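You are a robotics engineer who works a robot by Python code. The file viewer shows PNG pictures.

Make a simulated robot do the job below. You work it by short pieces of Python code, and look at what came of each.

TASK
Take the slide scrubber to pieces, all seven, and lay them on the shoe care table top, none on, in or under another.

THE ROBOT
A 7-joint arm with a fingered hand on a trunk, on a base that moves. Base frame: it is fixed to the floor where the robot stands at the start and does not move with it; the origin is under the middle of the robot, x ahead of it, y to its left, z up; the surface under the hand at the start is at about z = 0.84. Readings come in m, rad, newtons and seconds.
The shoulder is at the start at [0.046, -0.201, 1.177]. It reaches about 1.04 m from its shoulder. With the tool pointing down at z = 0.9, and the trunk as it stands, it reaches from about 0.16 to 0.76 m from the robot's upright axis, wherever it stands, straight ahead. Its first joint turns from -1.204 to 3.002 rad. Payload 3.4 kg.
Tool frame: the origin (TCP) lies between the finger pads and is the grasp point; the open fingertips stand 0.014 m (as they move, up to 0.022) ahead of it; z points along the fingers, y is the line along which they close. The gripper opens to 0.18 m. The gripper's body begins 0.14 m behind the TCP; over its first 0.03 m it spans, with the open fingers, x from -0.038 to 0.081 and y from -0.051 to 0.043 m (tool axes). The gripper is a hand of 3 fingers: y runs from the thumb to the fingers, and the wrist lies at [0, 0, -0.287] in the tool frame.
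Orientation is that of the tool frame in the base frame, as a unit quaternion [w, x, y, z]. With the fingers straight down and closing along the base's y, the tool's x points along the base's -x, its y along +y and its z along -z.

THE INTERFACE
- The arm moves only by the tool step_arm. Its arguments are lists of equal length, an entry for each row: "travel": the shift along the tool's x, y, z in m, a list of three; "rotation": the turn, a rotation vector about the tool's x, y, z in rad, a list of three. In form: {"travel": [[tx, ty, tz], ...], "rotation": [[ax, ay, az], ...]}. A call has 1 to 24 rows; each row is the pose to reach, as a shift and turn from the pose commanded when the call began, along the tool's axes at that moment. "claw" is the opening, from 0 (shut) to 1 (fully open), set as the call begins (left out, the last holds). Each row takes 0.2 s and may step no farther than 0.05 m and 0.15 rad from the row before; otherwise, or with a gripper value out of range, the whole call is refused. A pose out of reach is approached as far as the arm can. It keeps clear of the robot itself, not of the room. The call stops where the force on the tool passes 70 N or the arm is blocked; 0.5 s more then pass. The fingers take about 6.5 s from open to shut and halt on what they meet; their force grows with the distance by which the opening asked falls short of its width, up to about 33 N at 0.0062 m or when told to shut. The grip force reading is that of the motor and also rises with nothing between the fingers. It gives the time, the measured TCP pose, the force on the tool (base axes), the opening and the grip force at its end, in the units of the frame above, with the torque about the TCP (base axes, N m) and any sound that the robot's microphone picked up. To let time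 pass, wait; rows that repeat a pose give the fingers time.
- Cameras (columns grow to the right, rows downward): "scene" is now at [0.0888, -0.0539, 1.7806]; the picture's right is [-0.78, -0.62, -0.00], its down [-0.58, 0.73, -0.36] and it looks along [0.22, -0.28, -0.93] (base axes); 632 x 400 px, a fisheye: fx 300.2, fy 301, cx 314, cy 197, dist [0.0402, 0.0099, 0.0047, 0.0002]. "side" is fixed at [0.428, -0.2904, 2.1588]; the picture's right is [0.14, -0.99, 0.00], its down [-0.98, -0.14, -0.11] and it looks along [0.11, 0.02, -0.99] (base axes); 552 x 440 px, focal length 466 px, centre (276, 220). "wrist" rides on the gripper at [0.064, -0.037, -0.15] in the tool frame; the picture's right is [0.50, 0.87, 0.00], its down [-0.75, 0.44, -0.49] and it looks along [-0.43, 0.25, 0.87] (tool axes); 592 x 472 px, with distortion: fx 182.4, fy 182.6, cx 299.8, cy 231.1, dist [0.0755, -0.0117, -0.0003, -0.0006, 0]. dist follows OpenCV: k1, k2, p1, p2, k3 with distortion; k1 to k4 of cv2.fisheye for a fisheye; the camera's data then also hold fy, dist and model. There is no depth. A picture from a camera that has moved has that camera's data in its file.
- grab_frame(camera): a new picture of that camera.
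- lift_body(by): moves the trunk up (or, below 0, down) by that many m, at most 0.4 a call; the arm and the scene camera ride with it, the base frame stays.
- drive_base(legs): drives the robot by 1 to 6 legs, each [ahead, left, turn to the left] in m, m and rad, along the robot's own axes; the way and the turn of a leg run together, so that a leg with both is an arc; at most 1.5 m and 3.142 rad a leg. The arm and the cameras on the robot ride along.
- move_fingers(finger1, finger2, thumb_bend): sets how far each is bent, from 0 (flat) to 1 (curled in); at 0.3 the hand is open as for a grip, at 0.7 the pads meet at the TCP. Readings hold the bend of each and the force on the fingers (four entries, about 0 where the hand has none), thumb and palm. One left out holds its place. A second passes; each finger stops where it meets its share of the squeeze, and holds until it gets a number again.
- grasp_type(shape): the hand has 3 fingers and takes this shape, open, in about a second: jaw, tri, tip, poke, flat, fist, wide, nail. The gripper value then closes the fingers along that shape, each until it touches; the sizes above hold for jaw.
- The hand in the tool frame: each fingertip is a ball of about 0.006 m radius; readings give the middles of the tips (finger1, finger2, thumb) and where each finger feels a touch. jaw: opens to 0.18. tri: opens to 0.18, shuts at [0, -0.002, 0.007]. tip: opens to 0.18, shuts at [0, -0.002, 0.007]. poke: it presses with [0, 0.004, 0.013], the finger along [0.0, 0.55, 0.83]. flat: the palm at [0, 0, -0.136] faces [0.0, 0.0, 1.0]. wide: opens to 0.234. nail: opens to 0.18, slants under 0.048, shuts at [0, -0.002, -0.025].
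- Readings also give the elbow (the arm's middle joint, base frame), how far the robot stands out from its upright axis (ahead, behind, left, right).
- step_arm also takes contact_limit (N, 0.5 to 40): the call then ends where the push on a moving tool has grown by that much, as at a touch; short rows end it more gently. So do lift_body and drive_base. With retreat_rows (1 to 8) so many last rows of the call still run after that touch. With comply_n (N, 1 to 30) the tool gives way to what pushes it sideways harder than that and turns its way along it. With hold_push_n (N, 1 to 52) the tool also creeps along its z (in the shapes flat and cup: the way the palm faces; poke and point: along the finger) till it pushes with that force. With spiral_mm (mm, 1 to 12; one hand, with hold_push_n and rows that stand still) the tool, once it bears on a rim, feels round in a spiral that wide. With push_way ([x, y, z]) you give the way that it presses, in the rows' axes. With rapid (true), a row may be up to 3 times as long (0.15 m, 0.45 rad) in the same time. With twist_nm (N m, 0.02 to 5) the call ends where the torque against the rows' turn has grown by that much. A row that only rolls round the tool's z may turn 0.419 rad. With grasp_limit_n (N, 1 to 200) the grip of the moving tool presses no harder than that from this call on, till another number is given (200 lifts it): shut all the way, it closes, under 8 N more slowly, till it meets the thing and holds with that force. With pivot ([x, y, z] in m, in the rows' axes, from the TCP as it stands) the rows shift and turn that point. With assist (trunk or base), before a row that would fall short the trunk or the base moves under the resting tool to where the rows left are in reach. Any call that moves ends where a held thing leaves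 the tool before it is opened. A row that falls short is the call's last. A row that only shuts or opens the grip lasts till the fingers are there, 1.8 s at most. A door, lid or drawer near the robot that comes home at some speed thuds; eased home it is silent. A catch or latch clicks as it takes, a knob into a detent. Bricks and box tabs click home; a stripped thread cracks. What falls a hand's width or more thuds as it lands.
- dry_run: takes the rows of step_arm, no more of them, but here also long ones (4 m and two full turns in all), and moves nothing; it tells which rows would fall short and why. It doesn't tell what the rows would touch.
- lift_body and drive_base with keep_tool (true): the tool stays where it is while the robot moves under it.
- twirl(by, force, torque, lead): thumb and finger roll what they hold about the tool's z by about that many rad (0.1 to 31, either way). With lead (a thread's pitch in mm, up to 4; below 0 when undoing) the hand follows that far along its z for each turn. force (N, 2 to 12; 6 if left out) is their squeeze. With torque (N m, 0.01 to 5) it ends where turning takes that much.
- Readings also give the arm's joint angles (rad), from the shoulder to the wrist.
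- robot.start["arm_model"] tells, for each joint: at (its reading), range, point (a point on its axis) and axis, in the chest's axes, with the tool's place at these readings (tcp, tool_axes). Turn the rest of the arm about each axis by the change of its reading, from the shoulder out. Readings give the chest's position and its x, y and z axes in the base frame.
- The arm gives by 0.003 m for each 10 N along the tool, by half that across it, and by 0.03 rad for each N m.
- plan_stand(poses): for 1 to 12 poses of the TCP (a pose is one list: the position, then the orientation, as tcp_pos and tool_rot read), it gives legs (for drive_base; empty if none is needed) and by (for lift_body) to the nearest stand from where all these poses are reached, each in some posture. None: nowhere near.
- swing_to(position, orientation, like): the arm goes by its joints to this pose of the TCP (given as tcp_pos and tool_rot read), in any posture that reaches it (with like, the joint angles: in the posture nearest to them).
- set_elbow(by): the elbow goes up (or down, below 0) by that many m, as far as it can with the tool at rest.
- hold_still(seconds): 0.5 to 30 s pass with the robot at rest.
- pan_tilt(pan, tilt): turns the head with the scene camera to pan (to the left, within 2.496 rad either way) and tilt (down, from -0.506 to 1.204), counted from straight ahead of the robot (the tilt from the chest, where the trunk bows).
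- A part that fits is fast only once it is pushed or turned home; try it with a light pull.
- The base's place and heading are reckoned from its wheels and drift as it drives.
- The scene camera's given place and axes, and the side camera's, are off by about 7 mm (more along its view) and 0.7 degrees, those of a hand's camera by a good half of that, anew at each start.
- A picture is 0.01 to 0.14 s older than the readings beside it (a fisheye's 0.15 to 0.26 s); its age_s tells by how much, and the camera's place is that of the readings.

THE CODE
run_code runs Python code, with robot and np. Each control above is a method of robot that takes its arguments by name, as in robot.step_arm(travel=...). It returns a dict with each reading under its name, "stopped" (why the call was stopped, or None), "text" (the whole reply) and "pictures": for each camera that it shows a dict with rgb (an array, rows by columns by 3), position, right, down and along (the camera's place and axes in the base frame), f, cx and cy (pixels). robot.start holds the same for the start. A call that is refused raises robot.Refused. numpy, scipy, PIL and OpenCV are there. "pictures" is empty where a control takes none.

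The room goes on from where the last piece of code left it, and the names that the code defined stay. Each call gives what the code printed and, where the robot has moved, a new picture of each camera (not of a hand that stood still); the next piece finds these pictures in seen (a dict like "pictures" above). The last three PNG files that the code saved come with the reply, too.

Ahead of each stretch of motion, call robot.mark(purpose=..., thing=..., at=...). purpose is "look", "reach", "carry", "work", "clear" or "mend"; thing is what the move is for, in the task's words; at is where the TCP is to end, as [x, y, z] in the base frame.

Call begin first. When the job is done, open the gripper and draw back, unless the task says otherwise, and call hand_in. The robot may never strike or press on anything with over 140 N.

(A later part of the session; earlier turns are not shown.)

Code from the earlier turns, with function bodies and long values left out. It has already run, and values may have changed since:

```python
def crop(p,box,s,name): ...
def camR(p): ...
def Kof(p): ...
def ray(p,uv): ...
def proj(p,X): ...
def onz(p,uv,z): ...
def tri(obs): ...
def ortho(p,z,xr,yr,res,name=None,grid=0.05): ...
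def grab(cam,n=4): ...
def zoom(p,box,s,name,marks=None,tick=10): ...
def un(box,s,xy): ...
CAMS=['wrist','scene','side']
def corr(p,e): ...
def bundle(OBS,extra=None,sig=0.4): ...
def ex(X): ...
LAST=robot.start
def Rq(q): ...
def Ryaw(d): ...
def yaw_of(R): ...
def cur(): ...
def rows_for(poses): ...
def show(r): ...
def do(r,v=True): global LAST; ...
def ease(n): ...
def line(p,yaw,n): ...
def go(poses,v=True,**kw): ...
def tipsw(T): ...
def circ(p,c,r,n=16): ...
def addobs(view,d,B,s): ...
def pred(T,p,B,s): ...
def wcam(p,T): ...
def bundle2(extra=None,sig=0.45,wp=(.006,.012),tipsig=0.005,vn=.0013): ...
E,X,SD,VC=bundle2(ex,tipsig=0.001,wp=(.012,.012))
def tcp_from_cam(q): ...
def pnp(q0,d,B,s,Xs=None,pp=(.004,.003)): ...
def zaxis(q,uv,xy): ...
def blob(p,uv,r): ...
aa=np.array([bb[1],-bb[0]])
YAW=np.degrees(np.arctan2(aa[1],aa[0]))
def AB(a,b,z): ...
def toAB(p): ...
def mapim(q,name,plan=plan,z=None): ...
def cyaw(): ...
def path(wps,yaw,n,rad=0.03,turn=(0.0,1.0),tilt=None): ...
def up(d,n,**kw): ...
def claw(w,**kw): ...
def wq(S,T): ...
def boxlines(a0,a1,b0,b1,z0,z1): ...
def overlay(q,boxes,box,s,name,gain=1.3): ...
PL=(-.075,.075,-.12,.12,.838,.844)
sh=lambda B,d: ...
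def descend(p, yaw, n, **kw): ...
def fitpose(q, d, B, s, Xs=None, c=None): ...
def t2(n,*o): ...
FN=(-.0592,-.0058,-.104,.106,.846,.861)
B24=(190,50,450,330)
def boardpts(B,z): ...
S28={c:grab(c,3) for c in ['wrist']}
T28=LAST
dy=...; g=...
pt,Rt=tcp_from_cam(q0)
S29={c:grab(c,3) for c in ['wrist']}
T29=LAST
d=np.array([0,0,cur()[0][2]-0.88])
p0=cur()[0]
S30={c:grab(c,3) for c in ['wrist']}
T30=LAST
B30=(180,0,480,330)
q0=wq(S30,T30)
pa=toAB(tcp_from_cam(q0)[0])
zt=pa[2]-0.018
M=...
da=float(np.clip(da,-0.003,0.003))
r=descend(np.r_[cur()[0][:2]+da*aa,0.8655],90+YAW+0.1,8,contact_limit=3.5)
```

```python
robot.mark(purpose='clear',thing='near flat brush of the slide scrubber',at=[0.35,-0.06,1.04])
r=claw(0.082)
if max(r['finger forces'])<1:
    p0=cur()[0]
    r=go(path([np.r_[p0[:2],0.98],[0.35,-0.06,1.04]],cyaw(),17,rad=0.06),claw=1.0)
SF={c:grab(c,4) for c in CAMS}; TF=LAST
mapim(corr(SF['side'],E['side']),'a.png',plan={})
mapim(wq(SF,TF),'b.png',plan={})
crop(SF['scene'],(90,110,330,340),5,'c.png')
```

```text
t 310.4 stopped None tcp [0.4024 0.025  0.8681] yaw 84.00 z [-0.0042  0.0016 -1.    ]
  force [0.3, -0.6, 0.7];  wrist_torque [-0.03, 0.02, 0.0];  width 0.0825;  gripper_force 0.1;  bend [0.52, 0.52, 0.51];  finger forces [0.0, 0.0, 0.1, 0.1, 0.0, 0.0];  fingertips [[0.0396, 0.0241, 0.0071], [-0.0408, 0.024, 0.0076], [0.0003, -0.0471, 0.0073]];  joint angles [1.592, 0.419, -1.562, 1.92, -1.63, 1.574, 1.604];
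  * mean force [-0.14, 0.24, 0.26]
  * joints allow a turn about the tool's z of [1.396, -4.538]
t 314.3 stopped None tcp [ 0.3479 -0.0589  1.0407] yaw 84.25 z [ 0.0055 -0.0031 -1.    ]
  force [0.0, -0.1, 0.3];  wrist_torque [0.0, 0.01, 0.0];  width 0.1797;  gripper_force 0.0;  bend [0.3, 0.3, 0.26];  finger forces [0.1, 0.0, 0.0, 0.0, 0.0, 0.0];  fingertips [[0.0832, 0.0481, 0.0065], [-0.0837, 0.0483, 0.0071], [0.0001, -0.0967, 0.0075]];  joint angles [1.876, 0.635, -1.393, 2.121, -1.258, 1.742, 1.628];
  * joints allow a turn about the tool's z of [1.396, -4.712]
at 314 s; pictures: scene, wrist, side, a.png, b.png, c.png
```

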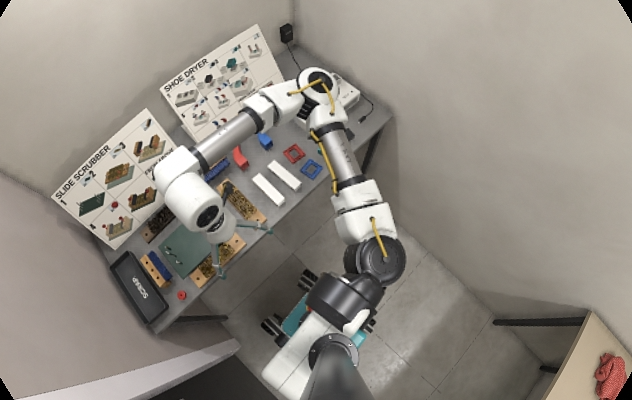

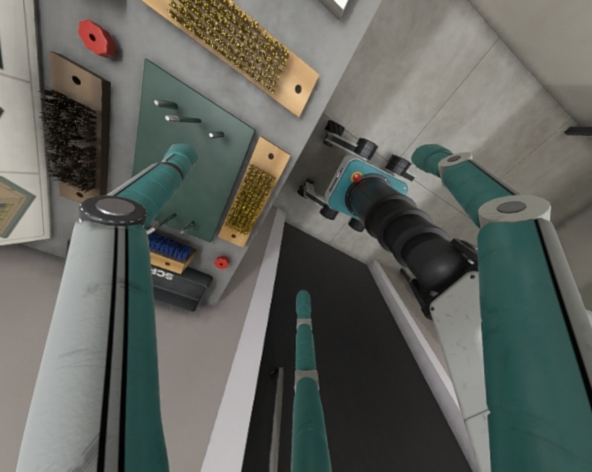

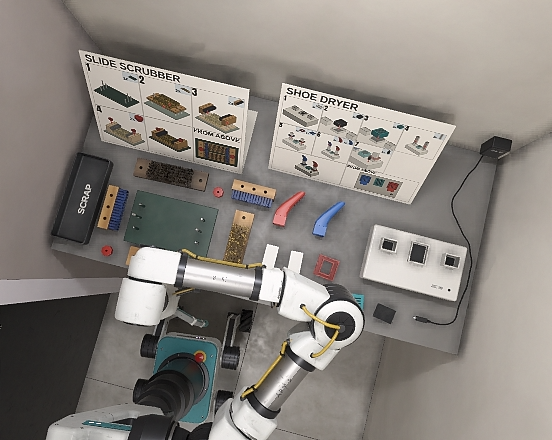

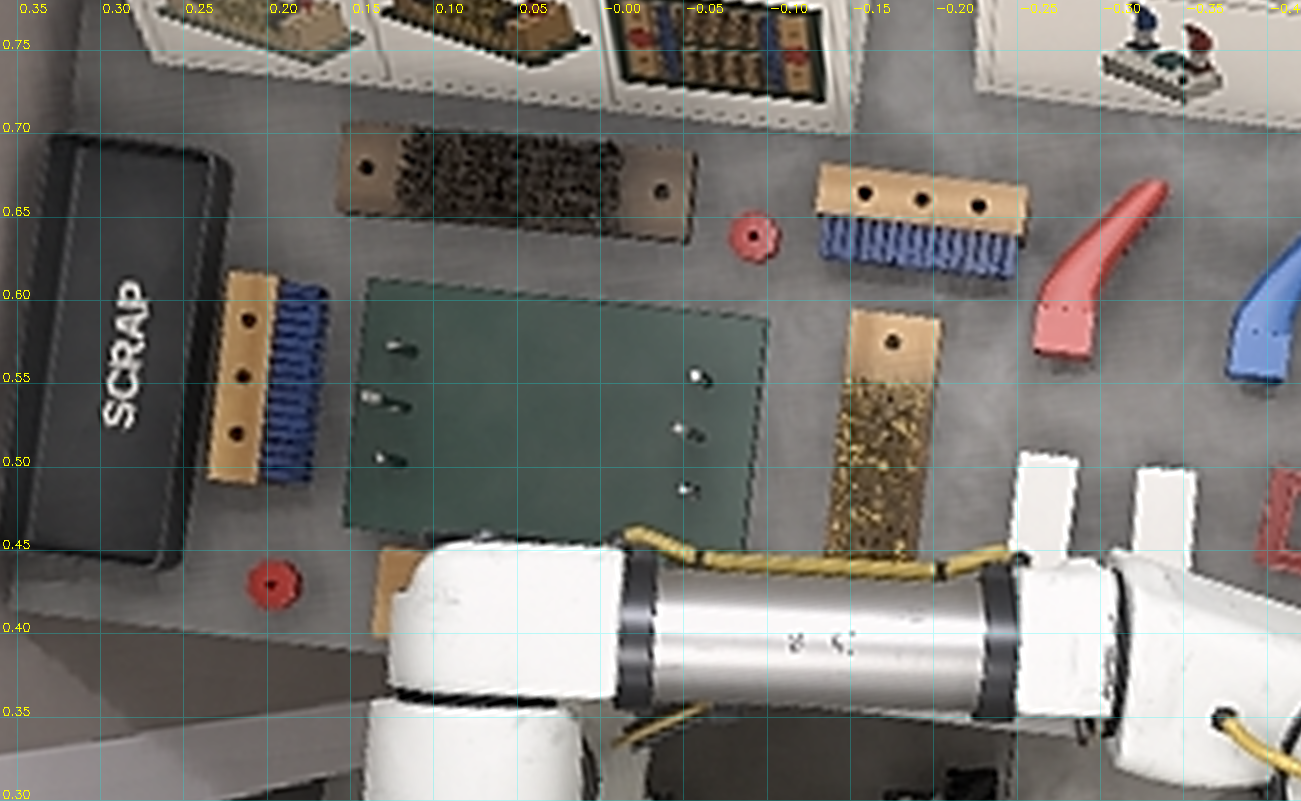

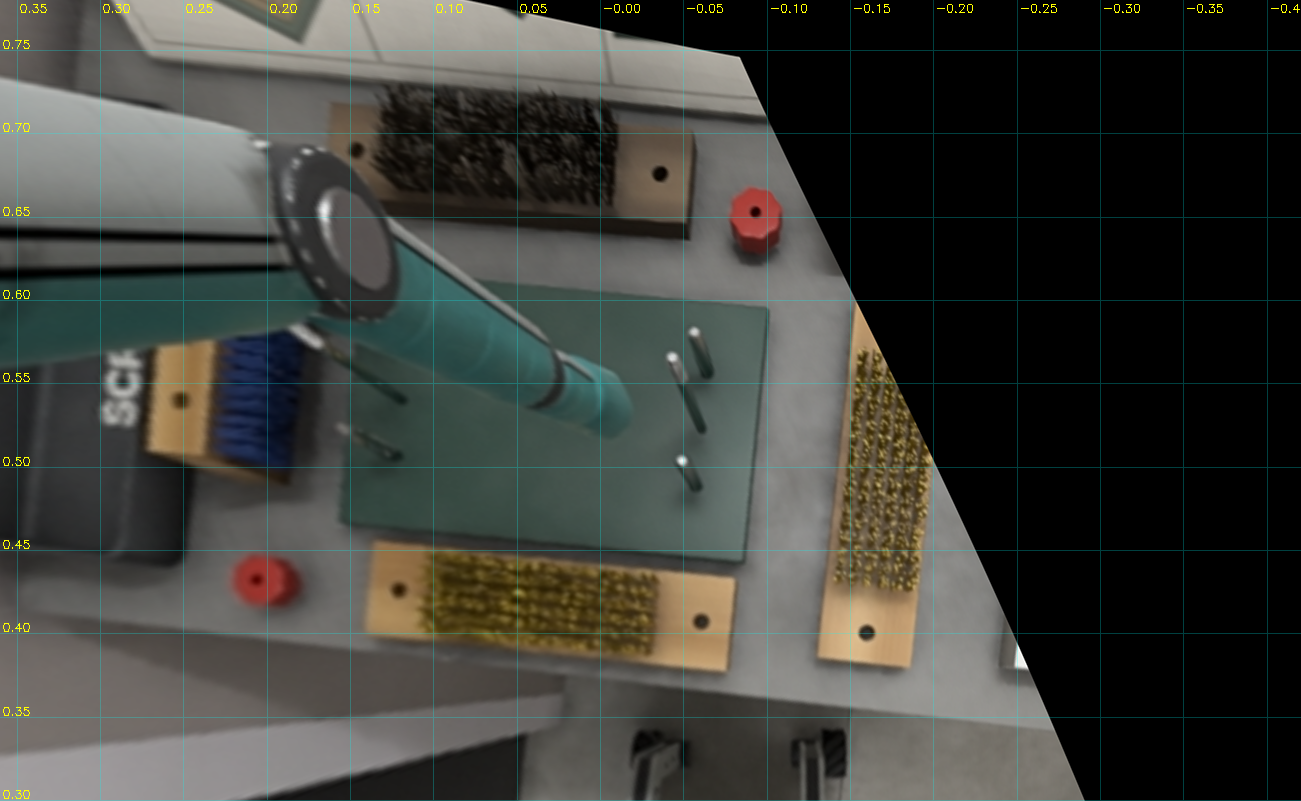

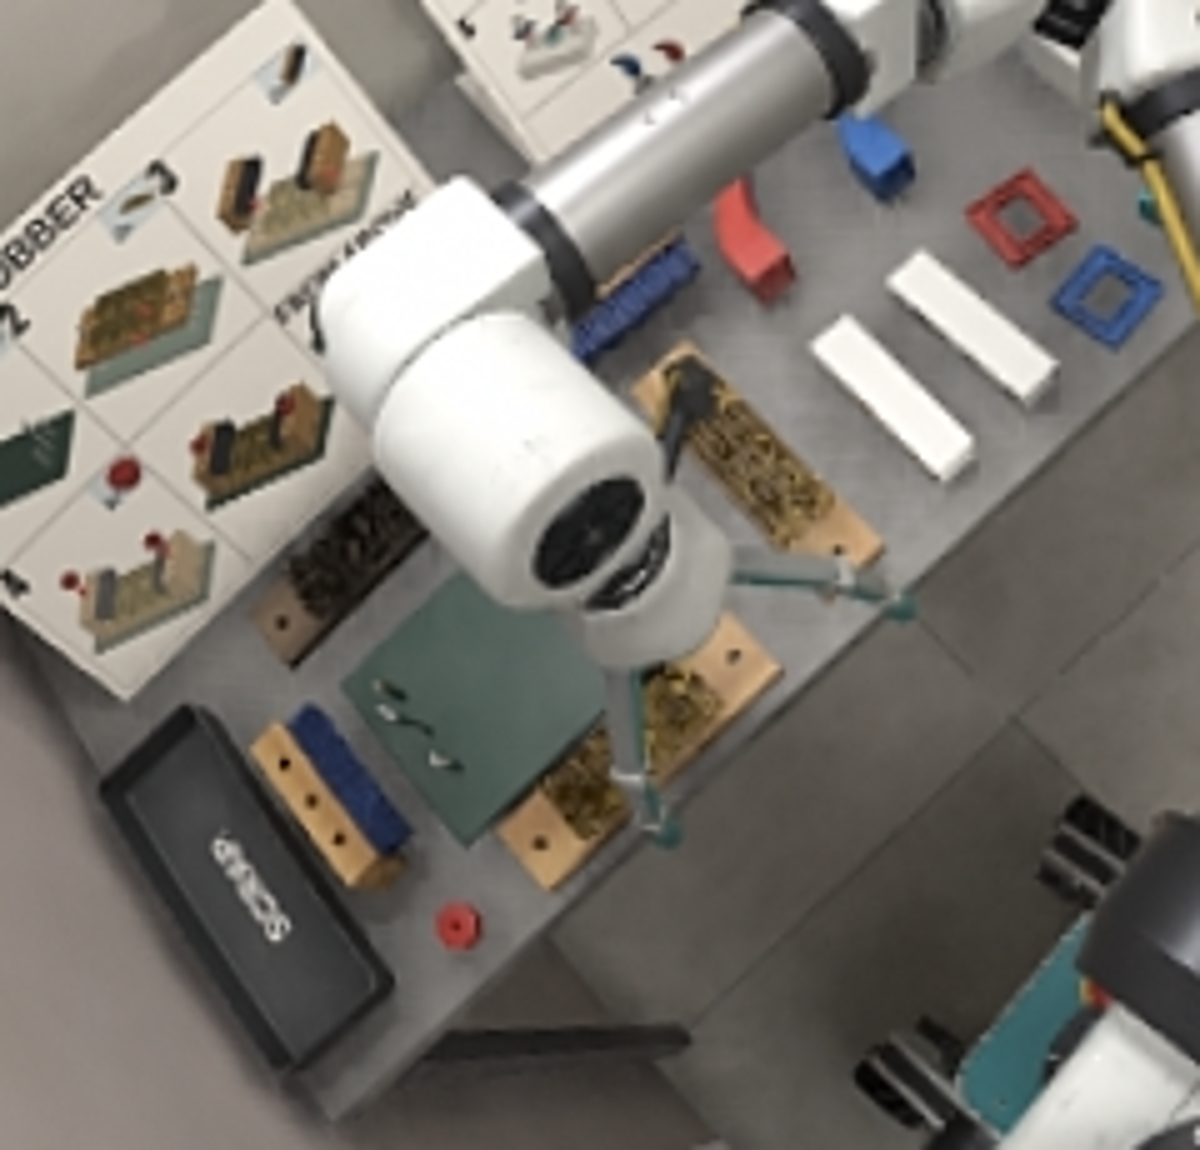

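Request:
hand_in()

```text
Handed in.
```

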